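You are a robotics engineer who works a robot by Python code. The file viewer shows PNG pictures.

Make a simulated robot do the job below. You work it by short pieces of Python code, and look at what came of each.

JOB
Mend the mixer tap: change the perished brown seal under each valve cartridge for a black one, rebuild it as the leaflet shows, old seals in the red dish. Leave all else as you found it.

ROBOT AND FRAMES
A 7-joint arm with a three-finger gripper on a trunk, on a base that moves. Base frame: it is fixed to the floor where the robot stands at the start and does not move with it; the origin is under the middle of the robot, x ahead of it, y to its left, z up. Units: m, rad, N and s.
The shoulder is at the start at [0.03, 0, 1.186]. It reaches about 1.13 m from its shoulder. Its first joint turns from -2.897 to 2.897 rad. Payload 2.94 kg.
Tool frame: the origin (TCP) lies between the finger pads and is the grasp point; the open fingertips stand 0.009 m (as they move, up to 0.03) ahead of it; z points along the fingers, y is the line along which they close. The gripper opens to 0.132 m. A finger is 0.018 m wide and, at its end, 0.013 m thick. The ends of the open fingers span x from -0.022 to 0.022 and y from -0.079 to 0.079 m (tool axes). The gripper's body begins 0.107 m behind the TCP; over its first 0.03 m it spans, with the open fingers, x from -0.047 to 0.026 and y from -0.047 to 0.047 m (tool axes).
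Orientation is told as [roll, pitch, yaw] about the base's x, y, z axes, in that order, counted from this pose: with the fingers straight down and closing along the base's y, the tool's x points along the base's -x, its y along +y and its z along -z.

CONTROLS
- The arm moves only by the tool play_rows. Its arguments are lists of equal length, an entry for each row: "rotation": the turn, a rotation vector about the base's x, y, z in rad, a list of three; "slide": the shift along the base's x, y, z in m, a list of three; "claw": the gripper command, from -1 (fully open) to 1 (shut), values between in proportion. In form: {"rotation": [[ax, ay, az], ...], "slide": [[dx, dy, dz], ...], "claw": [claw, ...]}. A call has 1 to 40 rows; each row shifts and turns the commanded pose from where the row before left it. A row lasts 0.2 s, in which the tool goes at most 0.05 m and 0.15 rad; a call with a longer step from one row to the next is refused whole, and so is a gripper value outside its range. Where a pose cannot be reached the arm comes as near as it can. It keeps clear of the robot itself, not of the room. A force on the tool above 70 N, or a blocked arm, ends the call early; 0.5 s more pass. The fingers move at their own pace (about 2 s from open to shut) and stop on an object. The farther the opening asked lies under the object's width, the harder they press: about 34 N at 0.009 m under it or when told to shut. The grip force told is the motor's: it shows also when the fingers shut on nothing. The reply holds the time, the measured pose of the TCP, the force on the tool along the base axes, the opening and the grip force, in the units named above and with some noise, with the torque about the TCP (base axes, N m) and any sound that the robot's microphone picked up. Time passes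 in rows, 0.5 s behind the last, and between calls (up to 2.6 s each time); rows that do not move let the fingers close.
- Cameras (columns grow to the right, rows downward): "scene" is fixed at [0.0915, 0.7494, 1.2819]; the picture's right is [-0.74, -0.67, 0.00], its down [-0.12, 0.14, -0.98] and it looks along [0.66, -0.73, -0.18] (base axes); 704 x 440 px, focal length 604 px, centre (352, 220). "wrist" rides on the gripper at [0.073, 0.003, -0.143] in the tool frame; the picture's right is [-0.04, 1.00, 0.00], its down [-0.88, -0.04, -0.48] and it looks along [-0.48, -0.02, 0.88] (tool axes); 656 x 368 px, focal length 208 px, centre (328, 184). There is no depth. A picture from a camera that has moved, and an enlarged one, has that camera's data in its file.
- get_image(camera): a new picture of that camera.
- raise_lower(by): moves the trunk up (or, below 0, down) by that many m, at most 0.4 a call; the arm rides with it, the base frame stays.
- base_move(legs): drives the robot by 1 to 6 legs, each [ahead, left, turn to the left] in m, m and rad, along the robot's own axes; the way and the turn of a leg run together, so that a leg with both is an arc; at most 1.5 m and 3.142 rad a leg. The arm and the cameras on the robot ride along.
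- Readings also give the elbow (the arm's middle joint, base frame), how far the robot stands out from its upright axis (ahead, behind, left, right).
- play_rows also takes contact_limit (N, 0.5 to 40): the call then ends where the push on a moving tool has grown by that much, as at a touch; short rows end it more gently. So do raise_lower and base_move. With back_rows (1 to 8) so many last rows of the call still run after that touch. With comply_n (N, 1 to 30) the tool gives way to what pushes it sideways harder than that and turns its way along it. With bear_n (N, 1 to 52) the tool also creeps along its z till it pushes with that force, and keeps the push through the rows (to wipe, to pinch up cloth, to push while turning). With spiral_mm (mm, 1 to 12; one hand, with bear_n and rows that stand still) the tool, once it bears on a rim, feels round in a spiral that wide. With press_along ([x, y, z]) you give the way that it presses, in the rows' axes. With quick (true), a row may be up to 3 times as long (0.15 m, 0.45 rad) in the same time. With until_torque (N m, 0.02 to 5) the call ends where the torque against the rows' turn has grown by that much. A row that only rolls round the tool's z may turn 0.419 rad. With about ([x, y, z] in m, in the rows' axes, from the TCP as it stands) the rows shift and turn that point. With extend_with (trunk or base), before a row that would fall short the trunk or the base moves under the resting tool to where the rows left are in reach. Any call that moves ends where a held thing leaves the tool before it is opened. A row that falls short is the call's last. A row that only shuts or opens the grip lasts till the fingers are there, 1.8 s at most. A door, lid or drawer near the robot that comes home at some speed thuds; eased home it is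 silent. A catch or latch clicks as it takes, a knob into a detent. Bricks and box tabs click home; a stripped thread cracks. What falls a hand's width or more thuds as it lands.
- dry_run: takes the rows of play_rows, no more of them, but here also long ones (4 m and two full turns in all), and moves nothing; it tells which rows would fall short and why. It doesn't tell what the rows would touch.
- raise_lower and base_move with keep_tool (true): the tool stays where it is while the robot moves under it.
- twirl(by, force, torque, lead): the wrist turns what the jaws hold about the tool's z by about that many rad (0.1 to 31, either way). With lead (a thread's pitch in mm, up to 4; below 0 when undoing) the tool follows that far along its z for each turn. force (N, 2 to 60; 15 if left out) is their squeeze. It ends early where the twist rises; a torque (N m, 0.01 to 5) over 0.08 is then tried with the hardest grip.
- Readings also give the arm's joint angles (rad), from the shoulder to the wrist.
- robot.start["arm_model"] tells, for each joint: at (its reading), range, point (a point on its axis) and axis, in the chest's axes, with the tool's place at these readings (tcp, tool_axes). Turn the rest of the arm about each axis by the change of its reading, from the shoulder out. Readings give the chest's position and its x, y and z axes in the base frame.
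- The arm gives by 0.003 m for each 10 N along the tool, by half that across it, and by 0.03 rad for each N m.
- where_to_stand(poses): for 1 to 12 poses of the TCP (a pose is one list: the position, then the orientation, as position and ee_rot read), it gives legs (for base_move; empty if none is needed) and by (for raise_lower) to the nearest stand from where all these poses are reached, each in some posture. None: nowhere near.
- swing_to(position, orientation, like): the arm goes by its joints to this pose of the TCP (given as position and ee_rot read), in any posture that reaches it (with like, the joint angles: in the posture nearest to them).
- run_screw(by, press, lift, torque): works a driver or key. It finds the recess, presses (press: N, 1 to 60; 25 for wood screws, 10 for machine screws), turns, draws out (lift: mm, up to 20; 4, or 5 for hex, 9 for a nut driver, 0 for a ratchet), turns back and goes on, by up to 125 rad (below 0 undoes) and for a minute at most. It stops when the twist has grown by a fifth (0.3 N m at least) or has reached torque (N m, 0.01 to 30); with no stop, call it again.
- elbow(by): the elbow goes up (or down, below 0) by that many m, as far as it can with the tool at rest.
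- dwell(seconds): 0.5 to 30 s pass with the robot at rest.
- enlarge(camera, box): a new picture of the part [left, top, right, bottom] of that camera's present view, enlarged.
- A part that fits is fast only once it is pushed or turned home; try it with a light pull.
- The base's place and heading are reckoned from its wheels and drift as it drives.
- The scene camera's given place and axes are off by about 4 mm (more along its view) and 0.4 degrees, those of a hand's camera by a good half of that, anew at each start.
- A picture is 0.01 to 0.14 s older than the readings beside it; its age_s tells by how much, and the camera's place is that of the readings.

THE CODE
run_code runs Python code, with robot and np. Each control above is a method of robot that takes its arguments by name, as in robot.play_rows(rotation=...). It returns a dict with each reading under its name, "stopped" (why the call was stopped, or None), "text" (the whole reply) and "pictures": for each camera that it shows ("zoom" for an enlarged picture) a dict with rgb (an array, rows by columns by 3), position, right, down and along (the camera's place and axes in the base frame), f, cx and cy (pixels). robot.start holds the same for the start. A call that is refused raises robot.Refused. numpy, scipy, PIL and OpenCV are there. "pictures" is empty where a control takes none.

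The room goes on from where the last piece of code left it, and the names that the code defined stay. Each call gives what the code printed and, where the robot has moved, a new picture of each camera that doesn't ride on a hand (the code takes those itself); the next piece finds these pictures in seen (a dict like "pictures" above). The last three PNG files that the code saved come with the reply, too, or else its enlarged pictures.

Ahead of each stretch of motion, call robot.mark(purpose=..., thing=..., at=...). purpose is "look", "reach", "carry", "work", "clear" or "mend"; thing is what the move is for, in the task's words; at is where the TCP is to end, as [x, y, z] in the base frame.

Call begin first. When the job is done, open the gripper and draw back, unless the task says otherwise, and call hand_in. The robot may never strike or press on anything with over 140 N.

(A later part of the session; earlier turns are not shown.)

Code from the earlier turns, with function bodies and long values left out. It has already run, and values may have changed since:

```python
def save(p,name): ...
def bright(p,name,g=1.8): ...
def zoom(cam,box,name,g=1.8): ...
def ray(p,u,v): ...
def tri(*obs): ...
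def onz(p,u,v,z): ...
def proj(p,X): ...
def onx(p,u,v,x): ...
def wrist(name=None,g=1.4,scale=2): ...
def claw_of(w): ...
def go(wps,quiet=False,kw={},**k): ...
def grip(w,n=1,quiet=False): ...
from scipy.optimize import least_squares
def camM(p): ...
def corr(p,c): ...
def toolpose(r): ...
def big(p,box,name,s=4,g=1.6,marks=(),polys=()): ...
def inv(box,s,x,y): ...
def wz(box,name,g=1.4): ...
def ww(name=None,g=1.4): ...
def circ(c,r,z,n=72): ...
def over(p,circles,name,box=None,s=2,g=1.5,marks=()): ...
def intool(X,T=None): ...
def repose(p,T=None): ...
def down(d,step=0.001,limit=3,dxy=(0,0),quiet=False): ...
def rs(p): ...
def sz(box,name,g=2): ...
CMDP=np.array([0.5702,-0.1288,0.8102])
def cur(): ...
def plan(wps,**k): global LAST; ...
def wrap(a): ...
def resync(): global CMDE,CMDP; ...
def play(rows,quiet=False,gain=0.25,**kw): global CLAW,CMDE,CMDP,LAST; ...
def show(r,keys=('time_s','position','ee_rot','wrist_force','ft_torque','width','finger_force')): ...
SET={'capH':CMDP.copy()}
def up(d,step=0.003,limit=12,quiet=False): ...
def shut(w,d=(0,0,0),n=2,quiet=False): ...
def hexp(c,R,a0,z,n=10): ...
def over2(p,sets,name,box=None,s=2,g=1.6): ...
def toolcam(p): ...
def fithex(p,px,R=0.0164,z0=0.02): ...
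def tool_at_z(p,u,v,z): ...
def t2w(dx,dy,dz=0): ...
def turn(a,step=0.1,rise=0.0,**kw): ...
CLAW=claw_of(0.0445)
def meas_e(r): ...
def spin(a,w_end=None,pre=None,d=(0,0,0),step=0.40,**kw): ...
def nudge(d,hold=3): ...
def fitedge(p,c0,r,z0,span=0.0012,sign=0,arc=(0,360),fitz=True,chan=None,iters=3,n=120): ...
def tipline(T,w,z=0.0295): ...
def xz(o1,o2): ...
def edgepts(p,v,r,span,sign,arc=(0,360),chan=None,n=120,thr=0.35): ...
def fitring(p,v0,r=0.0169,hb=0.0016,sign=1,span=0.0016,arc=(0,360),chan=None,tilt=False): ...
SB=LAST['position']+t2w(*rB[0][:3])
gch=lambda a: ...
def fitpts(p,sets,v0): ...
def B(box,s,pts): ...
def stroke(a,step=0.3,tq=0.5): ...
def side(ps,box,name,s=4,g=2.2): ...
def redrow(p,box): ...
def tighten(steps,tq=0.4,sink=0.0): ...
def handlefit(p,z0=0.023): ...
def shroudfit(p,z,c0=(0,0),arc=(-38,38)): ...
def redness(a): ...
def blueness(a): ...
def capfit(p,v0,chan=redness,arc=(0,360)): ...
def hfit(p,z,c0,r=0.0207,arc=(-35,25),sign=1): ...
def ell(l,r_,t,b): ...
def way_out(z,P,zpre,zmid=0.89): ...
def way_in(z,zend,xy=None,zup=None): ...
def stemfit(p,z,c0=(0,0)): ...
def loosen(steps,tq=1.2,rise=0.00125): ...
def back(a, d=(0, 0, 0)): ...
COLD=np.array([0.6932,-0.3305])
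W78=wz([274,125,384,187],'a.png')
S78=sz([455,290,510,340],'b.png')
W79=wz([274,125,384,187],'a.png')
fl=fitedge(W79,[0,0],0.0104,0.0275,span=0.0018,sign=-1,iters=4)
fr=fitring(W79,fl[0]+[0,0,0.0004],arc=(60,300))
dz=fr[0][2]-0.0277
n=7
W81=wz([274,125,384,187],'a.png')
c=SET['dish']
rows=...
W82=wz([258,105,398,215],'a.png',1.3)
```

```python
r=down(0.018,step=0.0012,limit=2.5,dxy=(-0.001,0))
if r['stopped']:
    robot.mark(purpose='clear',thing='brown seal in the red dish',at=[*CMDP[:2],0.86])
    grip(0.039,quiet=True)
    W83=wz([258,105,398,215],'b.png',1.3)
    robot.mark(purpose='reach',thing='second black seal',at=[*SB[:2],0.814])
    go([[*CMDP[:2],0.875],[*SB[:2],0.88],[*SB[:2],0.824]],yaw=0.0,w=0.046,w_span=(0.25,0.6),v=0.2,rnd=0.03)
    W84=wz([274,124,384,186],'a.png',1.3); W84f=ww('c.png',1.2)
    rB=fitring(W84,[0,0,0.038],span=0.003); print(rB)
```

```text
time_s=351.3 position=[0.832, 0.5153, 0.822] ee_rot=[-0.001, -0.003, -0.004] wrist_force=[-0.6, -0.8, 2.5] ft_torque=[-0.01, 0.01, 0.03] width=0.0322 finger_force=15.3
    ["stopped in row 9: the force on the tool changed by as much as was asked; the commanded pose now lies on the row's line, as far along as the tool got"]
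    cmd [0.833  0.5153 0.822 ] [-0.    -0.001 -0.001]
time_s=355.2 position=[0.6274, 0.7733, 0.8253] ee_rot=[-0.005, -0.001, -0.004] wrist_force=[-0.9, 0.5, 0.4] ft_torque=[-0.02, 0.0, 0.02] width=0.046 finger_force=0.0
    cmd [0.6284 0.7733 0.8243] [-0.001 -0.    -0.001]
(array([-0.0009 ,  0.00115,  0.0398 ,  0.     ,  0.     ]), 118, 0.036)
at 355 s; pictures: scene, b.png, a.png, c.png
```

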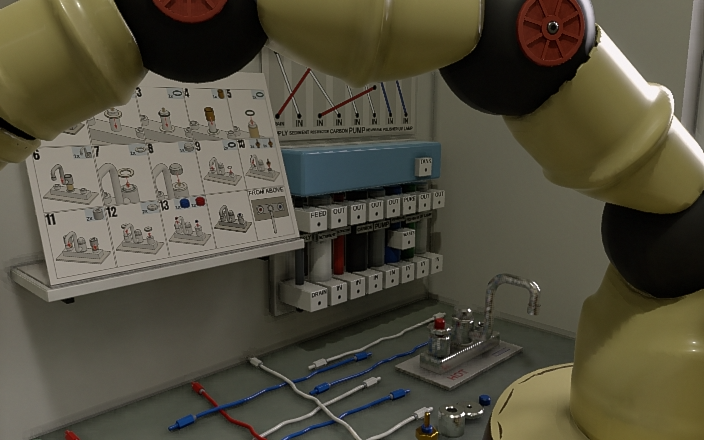

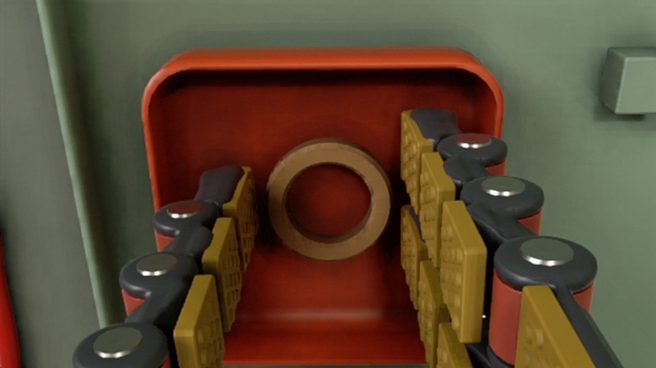

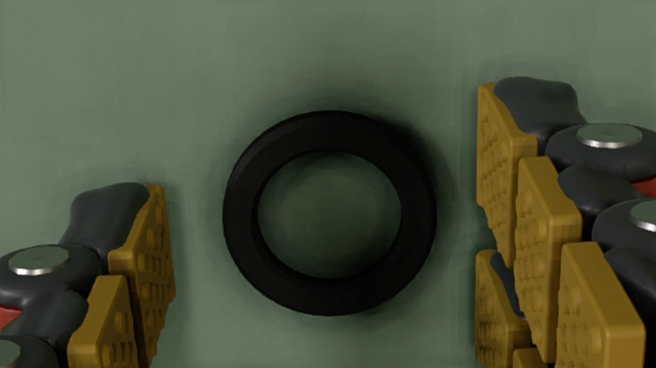

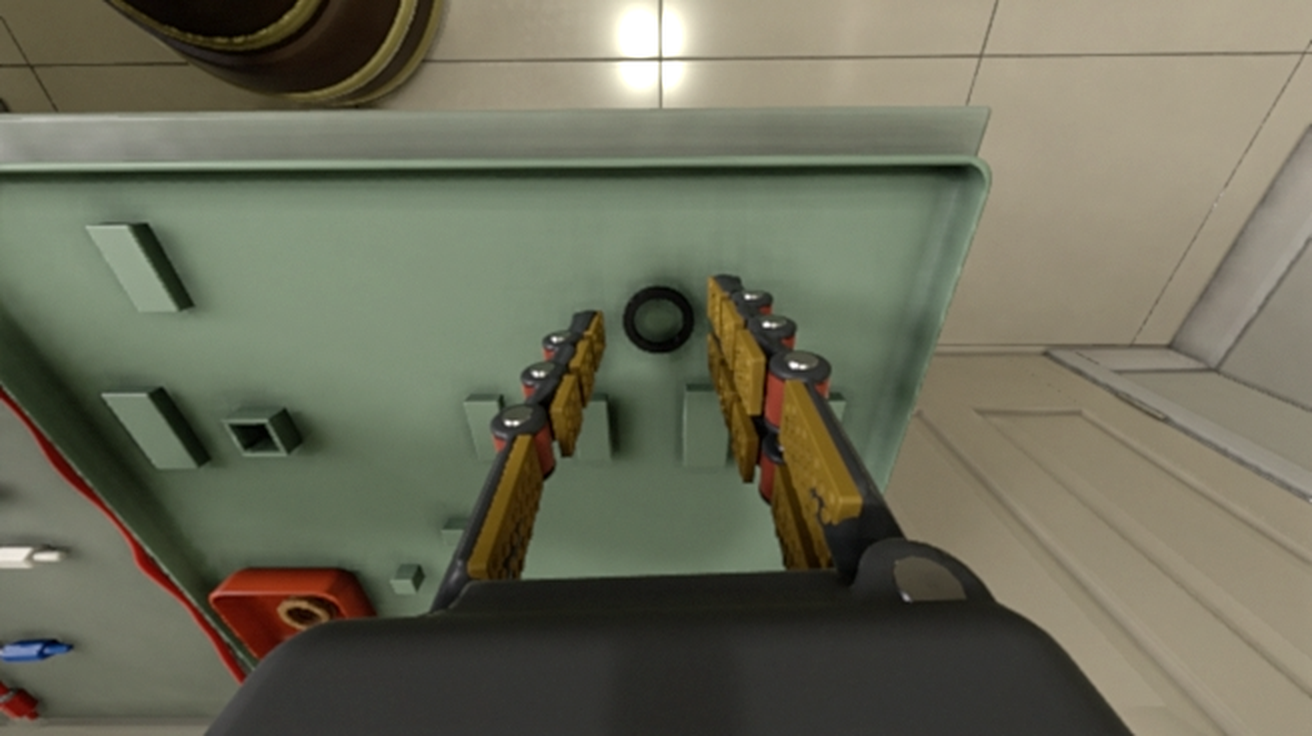

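```python
d=t2w(-0.0005,0.0006); n=13; c0=CLAW; c1=claw_of(0.040)
sl=[[d[0]/2,d[1]/2,-0.002]]*2+[[0,0,-0.002]]+[[0,0,-0.0008]]*(n-3)
r=play(dict(rotation=[[0,0,0]]*n,slide=[[float(x) for x in s] for s in sl],claw=[c1]*n),contact_limit=2.5)
W85=wz([274,124,384,186],'a.png',1.3)
rB=fitring(W85,[0,0.0005,0.0285],span=0.0025); print(rB)
```

```text
time_s=358.1 position=[0.6306, 0.7742, 0.8125] ee_rot=[0.0, 0.006, -0.001] wrist_force=[-0.6, 0.2, 1.1] ft_torque=[0.02, 0.0, -0.02] width=0.0402 finger_force=0.2
    ["stopped in row 12: the force on the tool changed by as much as was asked; the commanded pose now lies on the row's line, as far along as the tool got"]
    cmd [0.6289 0.7739 0.8125] [-0.001 -0.    -0.001]
(array([ 0.00146, -0.00025,  0.02822,  0.     ,  0.     ]), 112, 0.025)
at 358 s; pictures: scene, a.png
```

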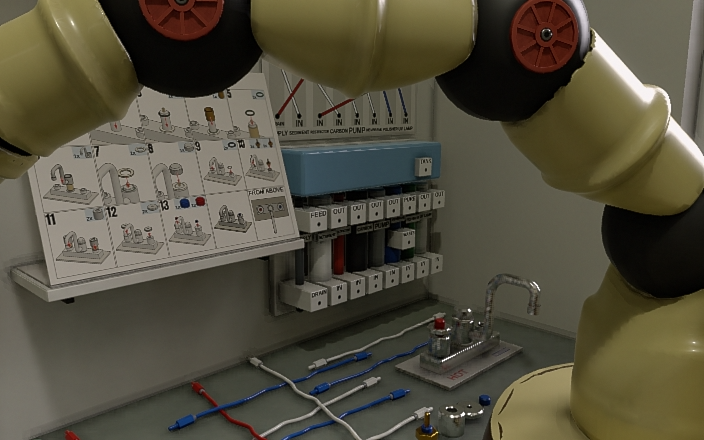

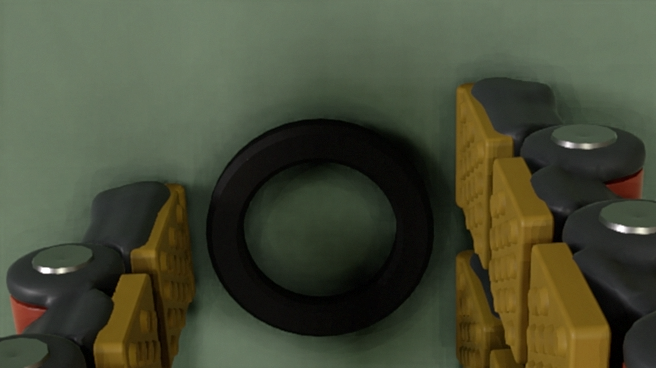

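```python
grip(0.027,n=2)
robot.mark(purpose='carry',thing='black seal to the cold seat',at=[*COLD,0.866])
W86=wz([274,125,384,187],'a.png',1.3)
rB=fitring(W86,[0.001,0.0005,0.028],span=0.002,arc=[(-70,70),(110,250)],tilt=True); print(rB)
```

```text
time_s=359.4 position=[0.629, 0.7744, 0.8138] ee_rot=[0.003, 0.001, -0.001] wrist_force=[1.0, 1.3, 1.5] ft_torque=[-0.02, 0.01, 0.0] width=0.0326 finger_force=17.8
    ['mean force: [0.31, -0.18, 0.88]']
    cmd [0.6289 0.774  0.8128] [-0.     0.    -0.001]
(array([ 0.00094,  0.00013,  0.02786,  0.00903, -0.0059 ]), 88, 0.025)
at 359 s; pictures: scene, a.png
```

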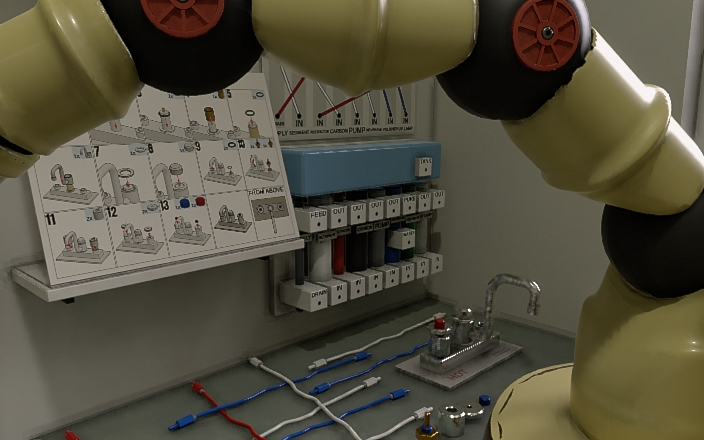

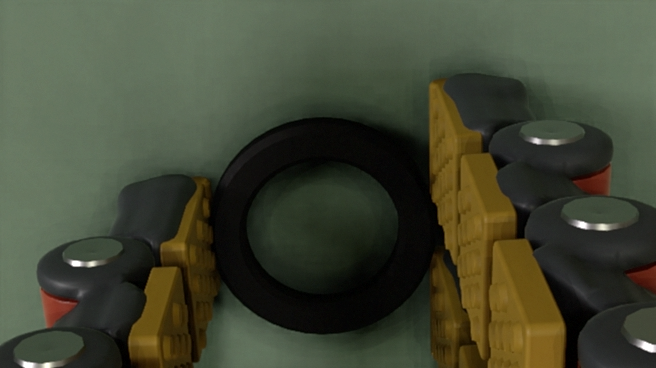

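```python
COLD=np.array([0.6928,-0.3304]); tgt=COLD+[0,0.0009]
rows=plan([[*CMDP[:2],0.92],[0.70,0.2,0.95],[0.714,-0.255,0.947],[*tgt,0.945],[*tgt,0.8725]],yaw=np.pi/2,yaw_span=(0.1,0.75),v=0.24,wv=0.72,rnd=0.035)
print(len(rows['claw']),robot.dry_run(**rows)['text']); play(rows)
W87=wz([274,125,384,187],'a.png',1.5)
big(W87,(150,40,500,368),'a.png',3,2.4)
S87=sz([455,290,510,340],'b.png')
print(fitring(W87,[0.001,0.0003,0.028],span=0.002,arc=[(-70,70),(110,250)],tilt=True))
```

```text
29 every row is in reach
time_s=366.2 position=[0.6925, -0.3284, 0.872] ee_rot=[0.005, -0.003, 1.57] wrist_force=[-0.2, 0.2, 0.6] ft_torque=[0.01, 0.0, 0.0] width=0.0326 finger_force=17.4
    cmd [ 0.6927 -0.3292  0.8724] [ 1.000e-03 -1.000e-03  1.571e+00]
(array([ 8.100e-04,  9.000e-05,  2.801e-02,  1.106e-02, -3.050e-03]), 92, 0.026)
at 366 s; pictures: scene, a.png, b.png
```

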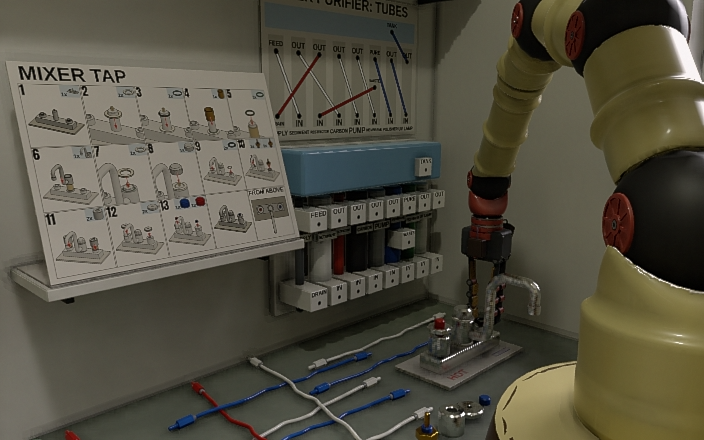

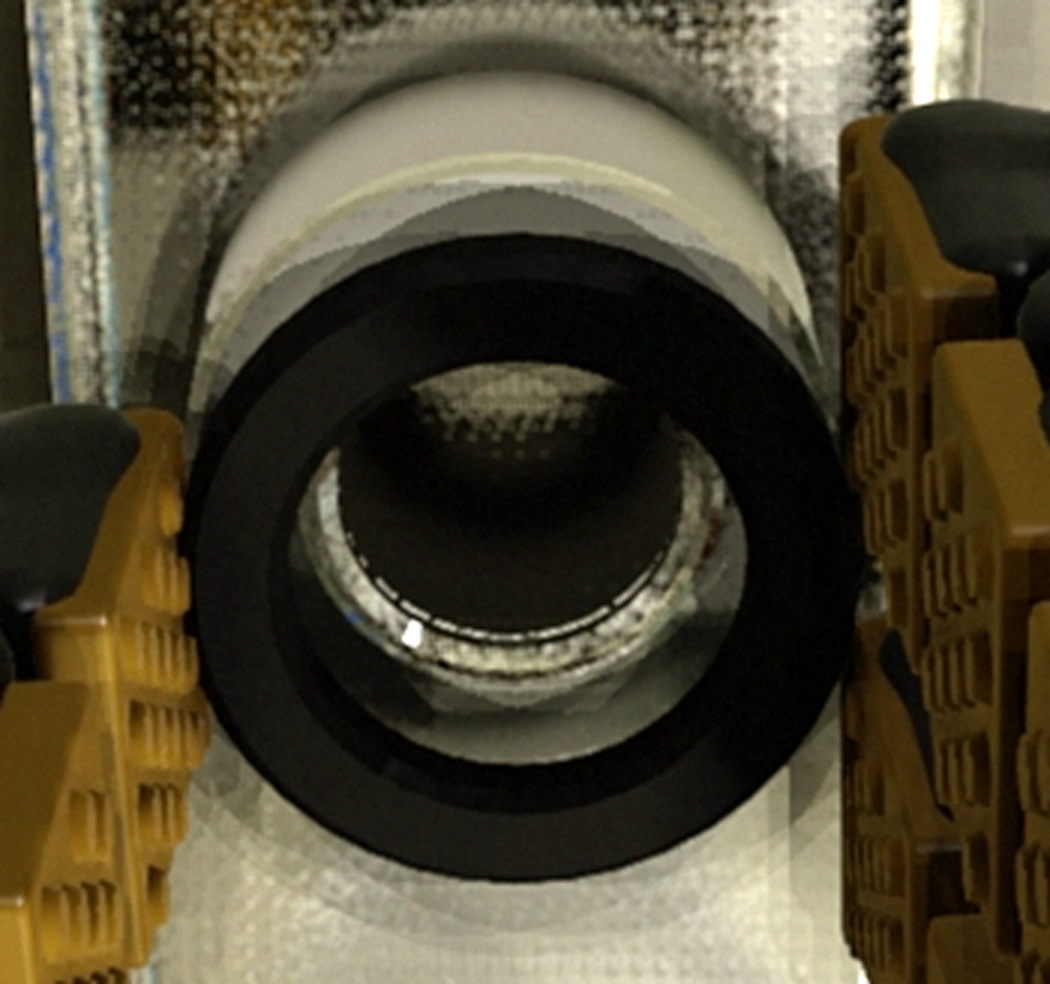

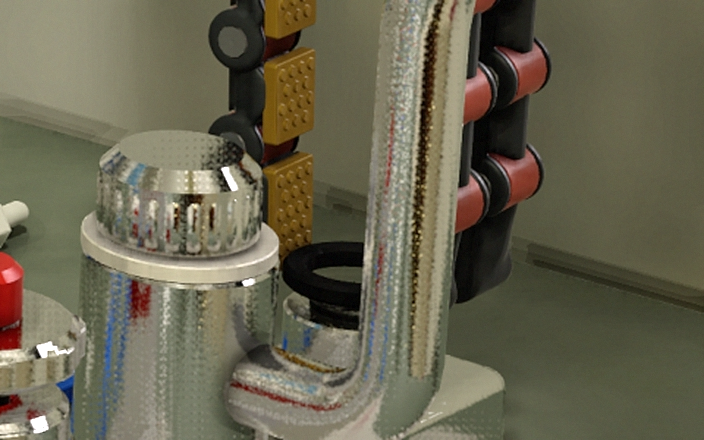

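```python
lip=B((150,40),3,[(313,500),(340,590),(420,662),(510,686),(610,662),(690,585),(714,500)])
print(fitpts(W87,[(lip,0.0104,0)],[0.003,0,0.034]))
q78=toolcam(W78); q=toolcam(W87)
e78=onz(q78,150+535/3,40+236/3,0.0311+0.004); f78=onz(q78,150+535/3,40+722/3,0.0311+0.0015); print('ref',e78[0]+0.0009,f78[0]+0.0009)
for z in (0.032,0.033,0.034,0.035):
    P=np.array([onz(q,*u,z) for u in lip]); s=least_squares(lambda c:(np.hypot(P[:,0]-c[0],P[:,1]-c[1])-0.0104)*1e3,[0.003,0],x_scale=1e-3)
    print(z,s.x.round(5),'boss edge',(onz(q,150+510/3,40+153/3,z+0.004)[0]-(e78[0]+0.0009)).round(4),'bore',(onz(q,150+510/3,40+641/3,z+0.0015)[0]-(f78[0]+0.0009)).round(4))
print(proj(S87,[*COLD,0.8385]),proj(S87,[*COLD,0.8445]),proj(S87,[COLD[0],COLD[1]+0.002,0.8445]))
side([S78,S87],(265,230,385,345),'b.png',5,2.4)
```

```text
(array([ 0.00092, -0.00012,  0.03679]), np.float64(0.07))
ref 0.0166 -0.0088
0.032 [ 3.17e-03 -2.00e-05] boss edge 0.0031 bore 0.0034
0.033 [ 2.72e-03 -4.00e-05] boss edge 0.0028 bore 0.0029
0.034 [ 2.24e-03 -5.00e-05] boss edge 0.0025 bore 0.0025
0.035 [ 1.79e-03 -8.00e-05] boss edge 0.0022 bore 0.002
[358.52588582 293.84358435] [359.53671444 269.82515415] [355.20465649 271.99608996]
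at 366 s; pictures: b.png
```

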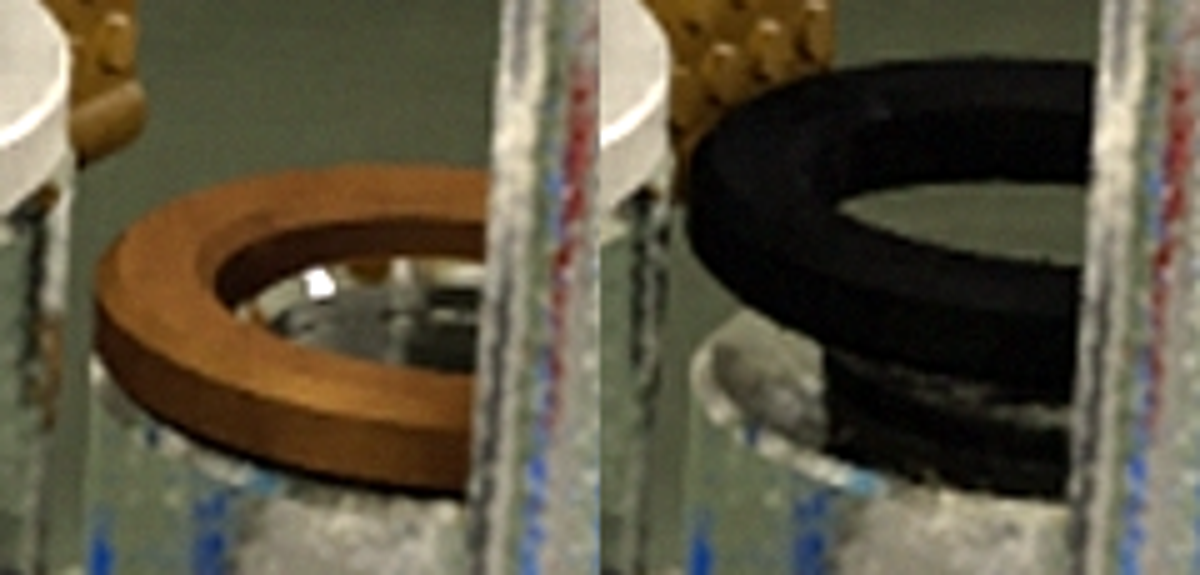

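```python
d=t2w(0.0015,-0.0001)
n=13; sl=[[d[0],d[1],-0.0004]]+[[0,0,-0.0004]]+[[0,0,-0.0007]]*(n-2)
play(dict(rotation=[[0,0,0]]*n,slide=[[float(x) for x in s] for s in sl],claw=[CLAW]*n),contact_limit=2.5)
W88=wz([274,125,384,187],'a.png',1.5)
big(W88,(150,40,500,368),'a.png',3,2.4)
S88=sz([455,290,510,340],'b.png')
side([S78,S88],(265,230,385,345),'b.png',5,2.4)
```

```text
time_s=369.4 position=[0.6935, -0.3313, 0.8684] ee_rot=[0.005, -0.003, 1.57] wrist_force=[-0.3, 0.3, 1.4] ft_torque=[0.02, 0.06, 0.0] width=0.0326 finger_force=17.1
    ["stopped in row 13: the force on the tool changed by as much as was asked; the commanded pose now lies on the row's line, as far along as the tool got"]
    cmd [ 0.6928 -0.3307  0.8684] [ 1.000e-03 -1.000e-03  1.571e+00]
at 369 s; pictures: scene, a.png, b.png
```

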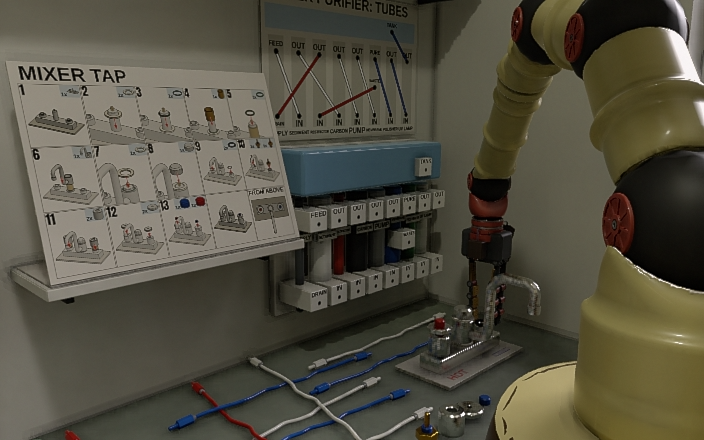

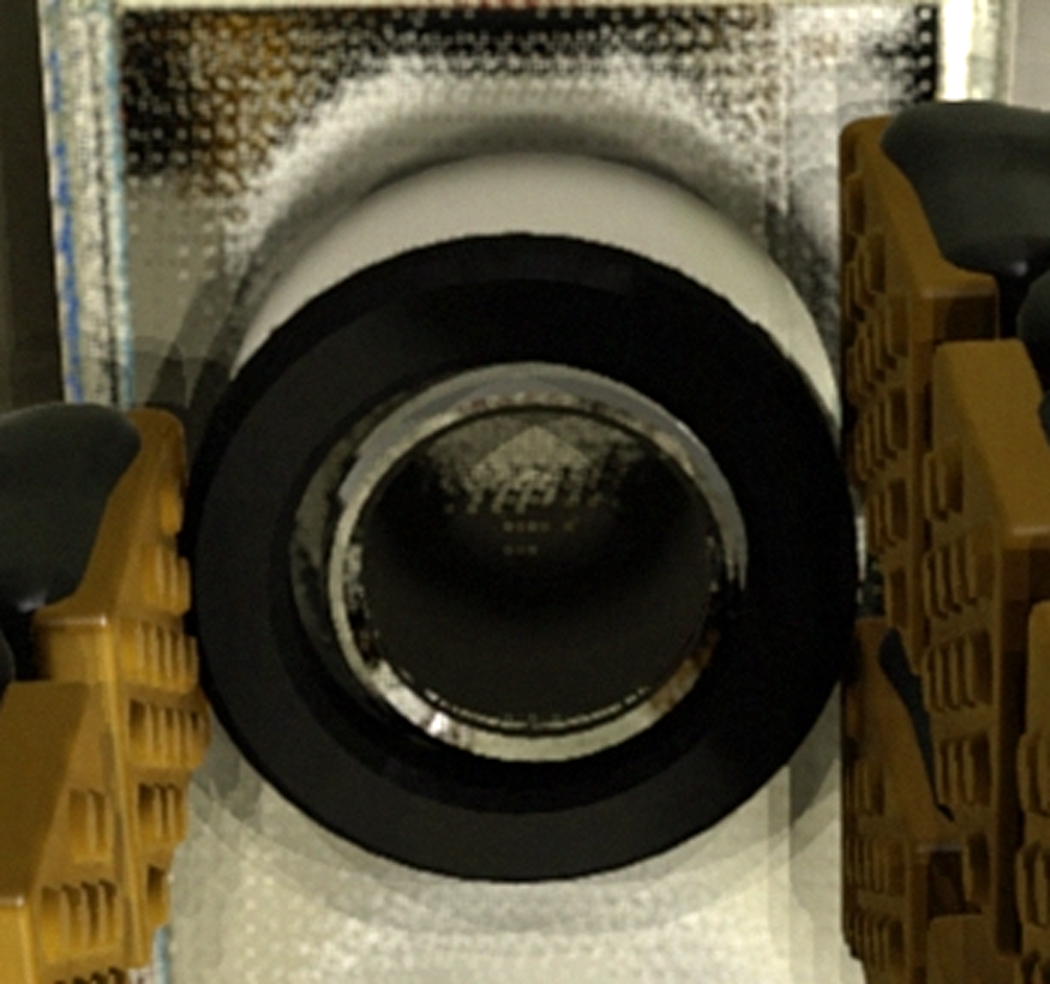

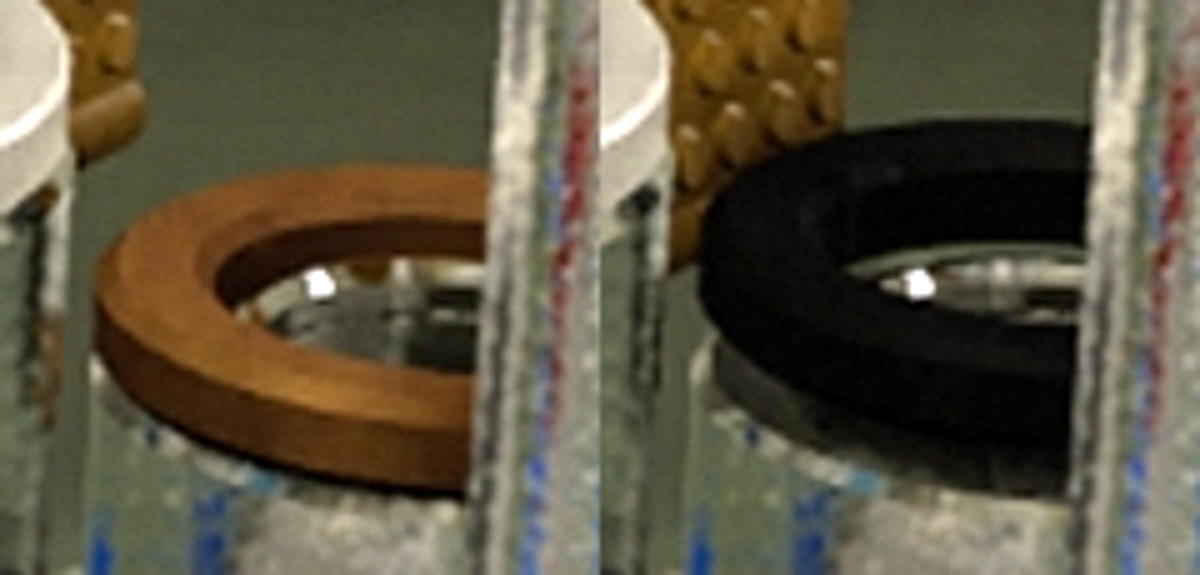

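```python
d=t2w(-0.0012,0.0006)
n=10; sl=[[d[0]/2,d[1]/2,0.0]]*2+[[0,0,-0.0006]]*(n-2)
play(dict(rotation=[[0,0,0]]*n,slide=[[float(x) for x in s] for s in sl],claw=[CLAW]*n),contact_limit=3)
W89=wz([274,125,384,187],'a.png',1.5)
big(W89,(150,40,500,368),'a.png',3,2.4)
S89=sz([455,290,510,340],'b.png')
side([S78,S89],(265,230,385,345),'b.png',5,2.4)
```

```text
time_s=371.5 position=[0.6926, -0.3297, 0.8656] ee_rot=[0.005, -0.004, 1.57] wrist_force=[1.9, 2.1, 1.4] ft_torque=[0.04, -0.01, -0.01] width=0.0326 finger_force=17.7
    ["stopped in row 8: the force on the tool changed by as much as was asked; the commanded pose now lies on the row's line, as far along as the tool got"]
    cmd [ 0.6922 -0.3295  0.8656] [ 1.000e-03 -1.000e-03  1.571e+00]
at 372 s; pictures: scene, a.png, b.png
```

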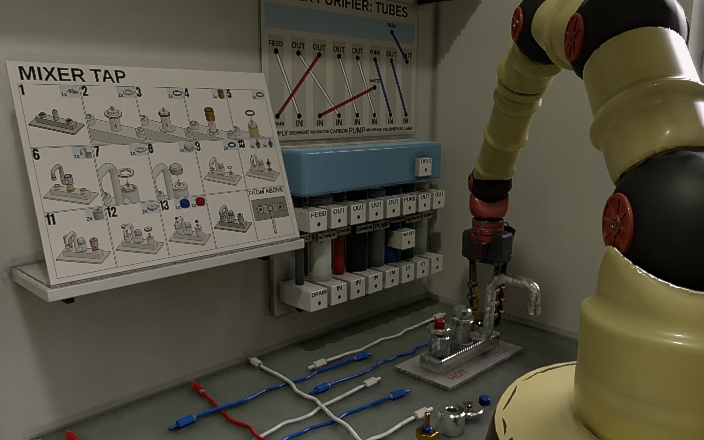

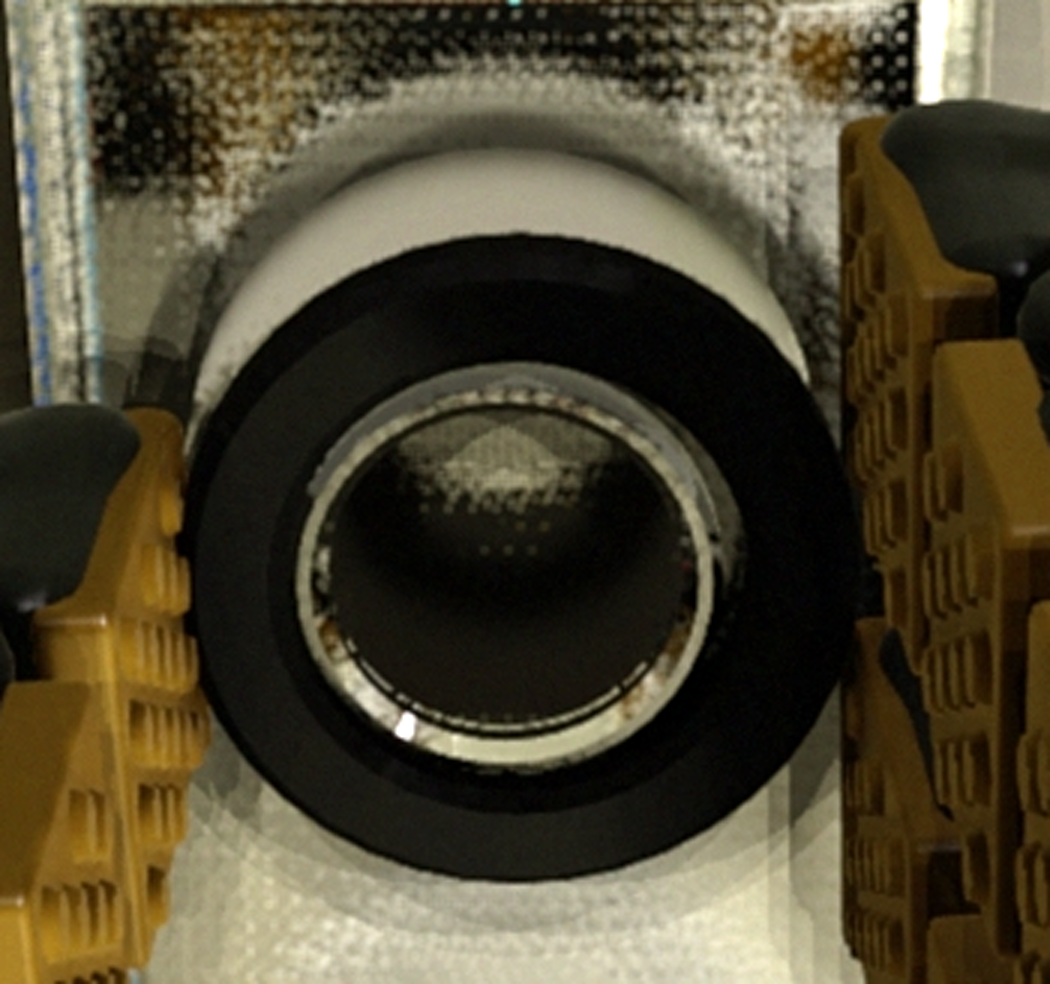

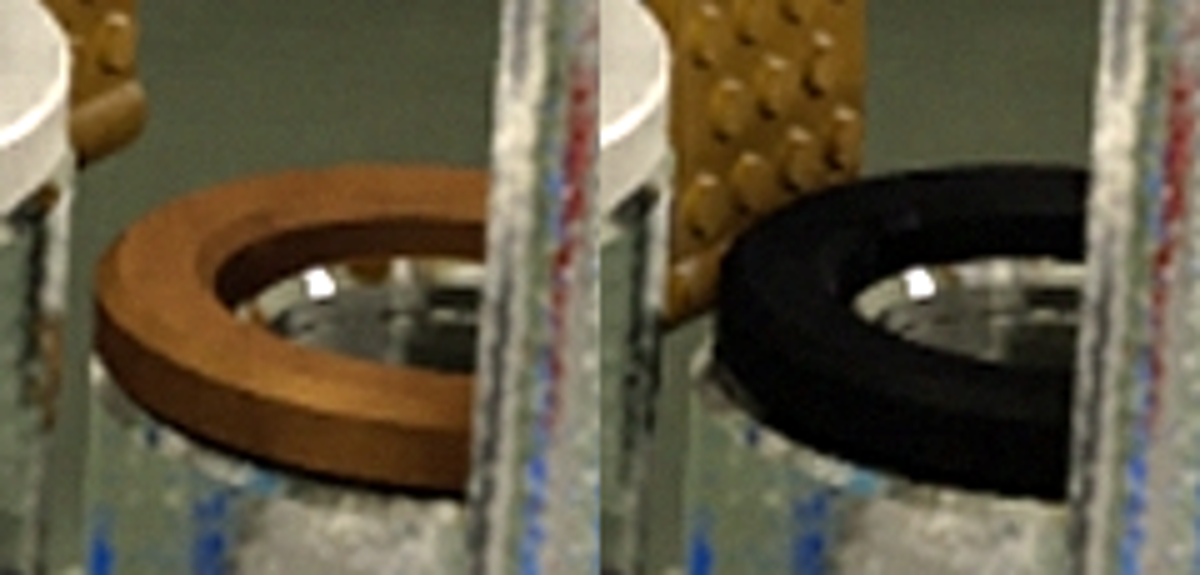

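```python
c=claw_of(0.044)
play(dict(rotation=[[0,0,0]]*3,slide=[[0.0008,0.0005,0.0]]+[[0,0,0]]*2,claw=[CLAW,CLAW,c]),gain=0)
W90=wz([274,125,384,187],'a.png',1.5)
big(W90,(150,40,500,368),'a.png',3,2.4)
S90=sz([455,290,510,340],'b.png')
side([S78,S90],(265,230,385,345),'b.png',5,2.4)
print(fitring(W90,[0.0005,0.0,0.028],tilt=True),fitedge(W90,[0,0],0.0104,0.0275,span=0.0009,sign=-1))
```

```text
time_s=372.6 position=[0.6925, -0.3323, 0.865] ee_rot=[-0.001, 0.003, 1.571] wrist_force=[-1.1, -0.2, 0.2] ft_torque=[0.02, -0.04, -0.01] width=0.044 finger_force=0.1
    ['mean force: [-0.13, 0.7, 0.21]']
    cmd [ 0.693  -0.329   0.8656] [ 1.000e-03 -1.000e-03  1.571e+00]
(array([ 0.0005 ,  0.00048,  0.02803,  0.0035 , -0.00356]), 120, 0.023) (array([-0.00066,  0.00023,  0.02838]), 120, 0.067)
at 373 s; pictures: scene, a.png, b.png
```

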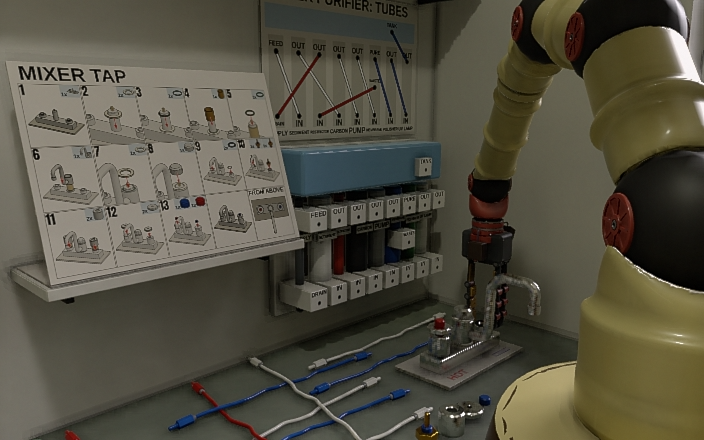

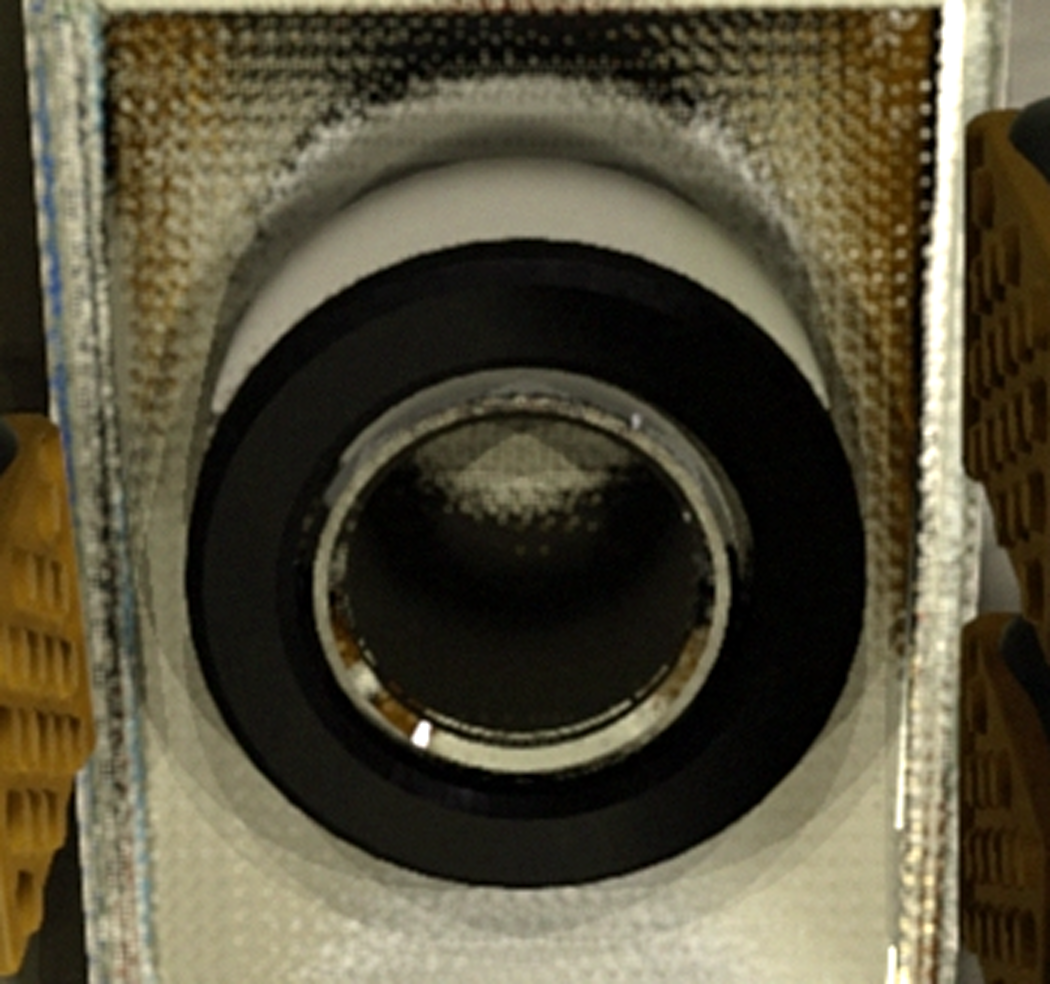

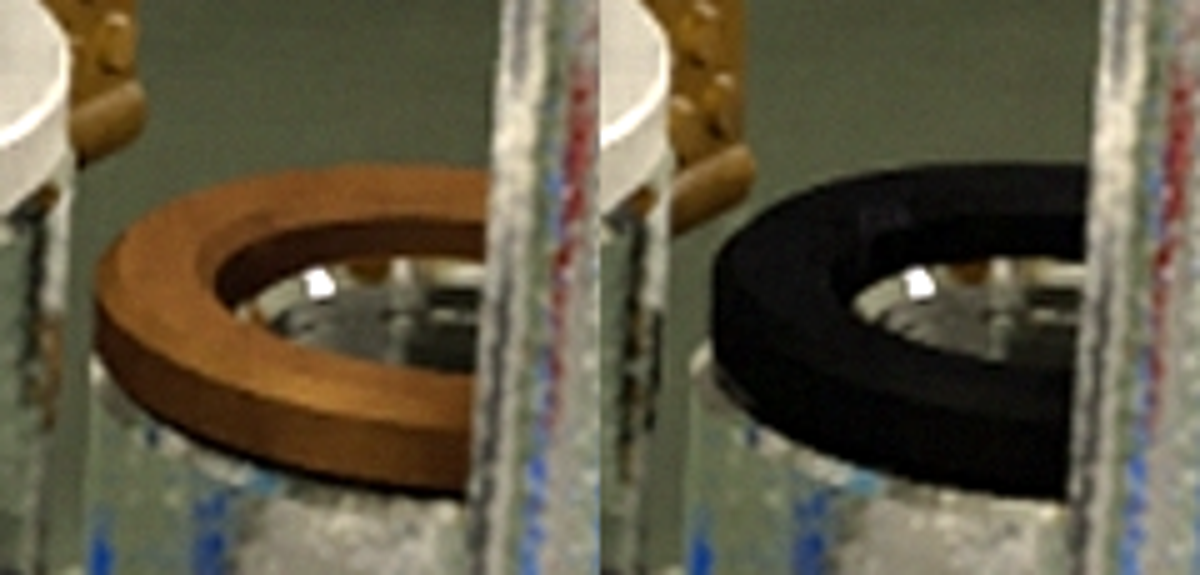

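```python
robot.mark(purpose='clear',thing='black seal on the cold seat',at=[*CMDP[:2],0.94])
c=SET['cartC']
robot.mark(purpose='reach',thing='cold valve cartridge',at=c.tolist())
go(way_out(0.945,c[:2],c[2]+0.0003,zmid=0.915),yaw=np.pi/2,v=0.2,rnd=0.025)
W91=wz([274,125,384,187],'a.png')
big(W91,(130,30,530,368),'a.png',3,1.4)
```

```text
time_s=376.4 position=[0.5621, 0.0555, 0.8305] ee_rot=[0.001, 0.0, 1.57] wrist_force=[-0.1, 0.7, -0.2] ft_torque=[-0.02, -0.03, 0.02] width=0.044 finger_force=0.0
    cmd [0.5617 0.0552 0.83  ] [0.    0.    1.571]
at 376 s; pictures: scene, a.png
```

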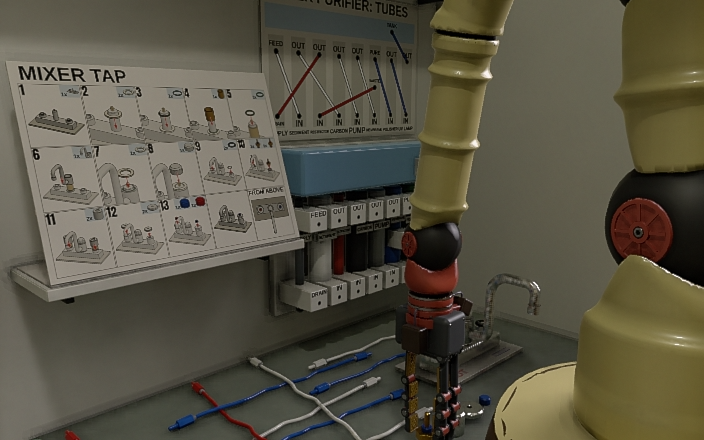

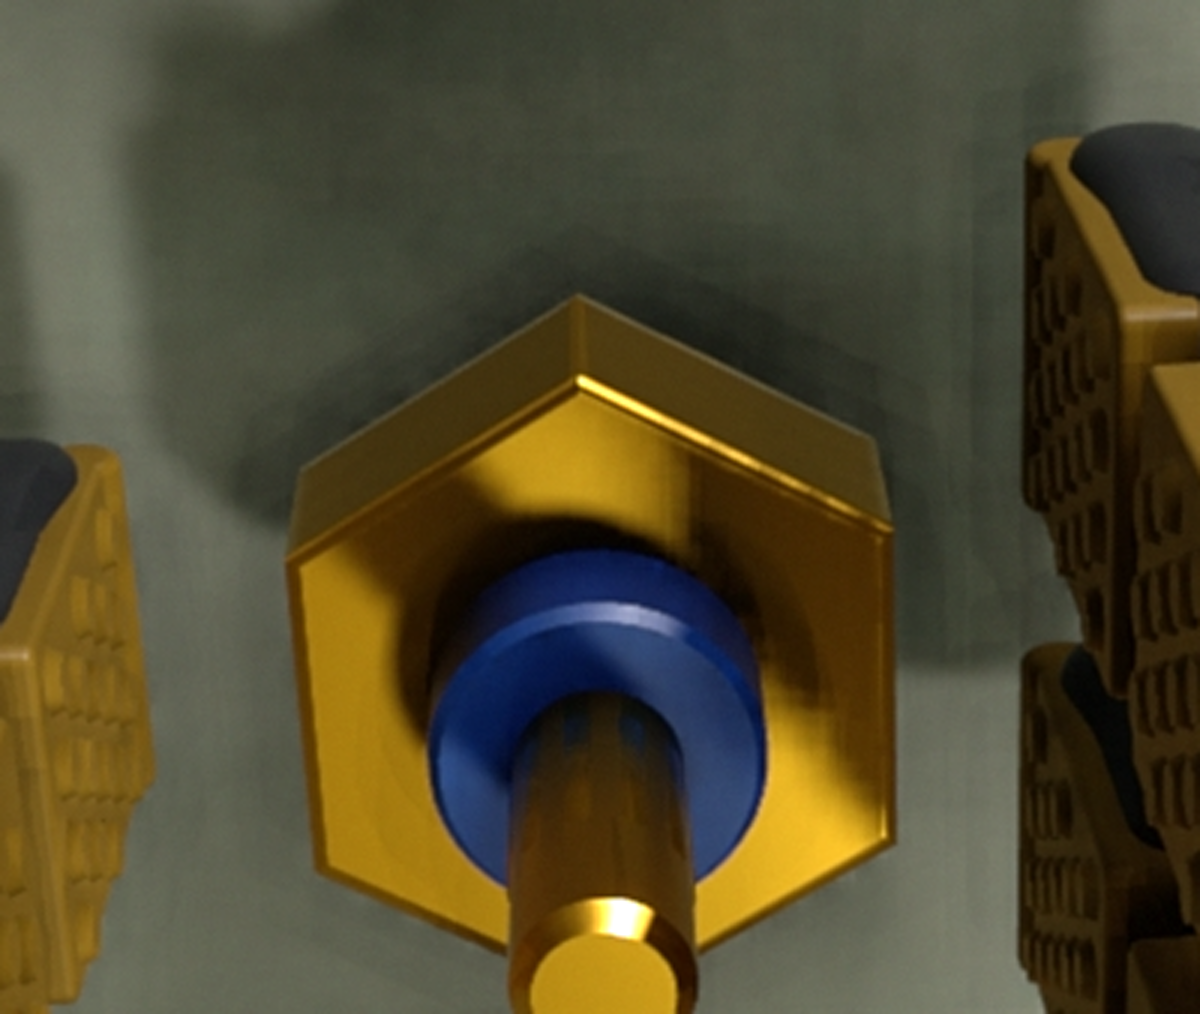

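```python
v,e=fithex(W91,[np.array(u) for u in B((130,30),3,[(579,377),(892,527),(895,844),(318,871),(287,558)])]); print(v,e)
shut(0.021,t2w(v[0]*0.7,(v[1]-0.0002)*0.7,max(0,0.0)-max(0,0.0195-v[2])))
robot.mark(purpose='carry',thing='cold valve cartridge',at=[*COLD,0.877])
COLD=np.array([0.6930,-0.3303])
rows=plan(way_in(0.962,0.901,zup=0.915),yaw=2.06,yaw_span=(0.2,0.85),v=0.2,rnd=0.025)
print(robot.dry_run(**rows)['text']); play(rows)
W92=wz([274,115,384,177],'a.png')
big(W92,(150,30,500,368),'a.png',3,2.2)
S92=sz([455,290,510,340],'b.png')
W92b=wz([274,125,384,187],'c.png'); big(W92b,(130,30,530,368),'c.png',3,1.4)
```

```text
[-0.0007  0.001   0.0188 -0.0104] 0.63
time_s=378.0 position=[0.5619, 0.0556, 0.8312] ee_rot=[0.007, 0.0, 1.57] wrist_force=[-1.2, -1.0, 1.4] ft_torque=[-0.03, 0.04, 0.0] width=0.0287 finger_force=26.4
    ['mean force: [-0.83, -0.52, 1.01]']
    cmd [0.5611 0.0557 0.8307] [0.    0.    1.571]
every row is in reach
time_s=381.8 position=[0.6936, -0.3314, 0.9014] ee_rot=[0.0, -0.003, 2.058] wrist_force=[-0.4, -0.3, -0.8] ft_torque=[-0.02, -0.02, 0.0] width=0.0287 finger_force=25.9
    cmd [ 0.6931 -0.3306  0.9011] [ 0.000e+00 -1.000e-03  2.059e+00]
at 382 s; pictures: scene, a.png, b.png, c.png
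```

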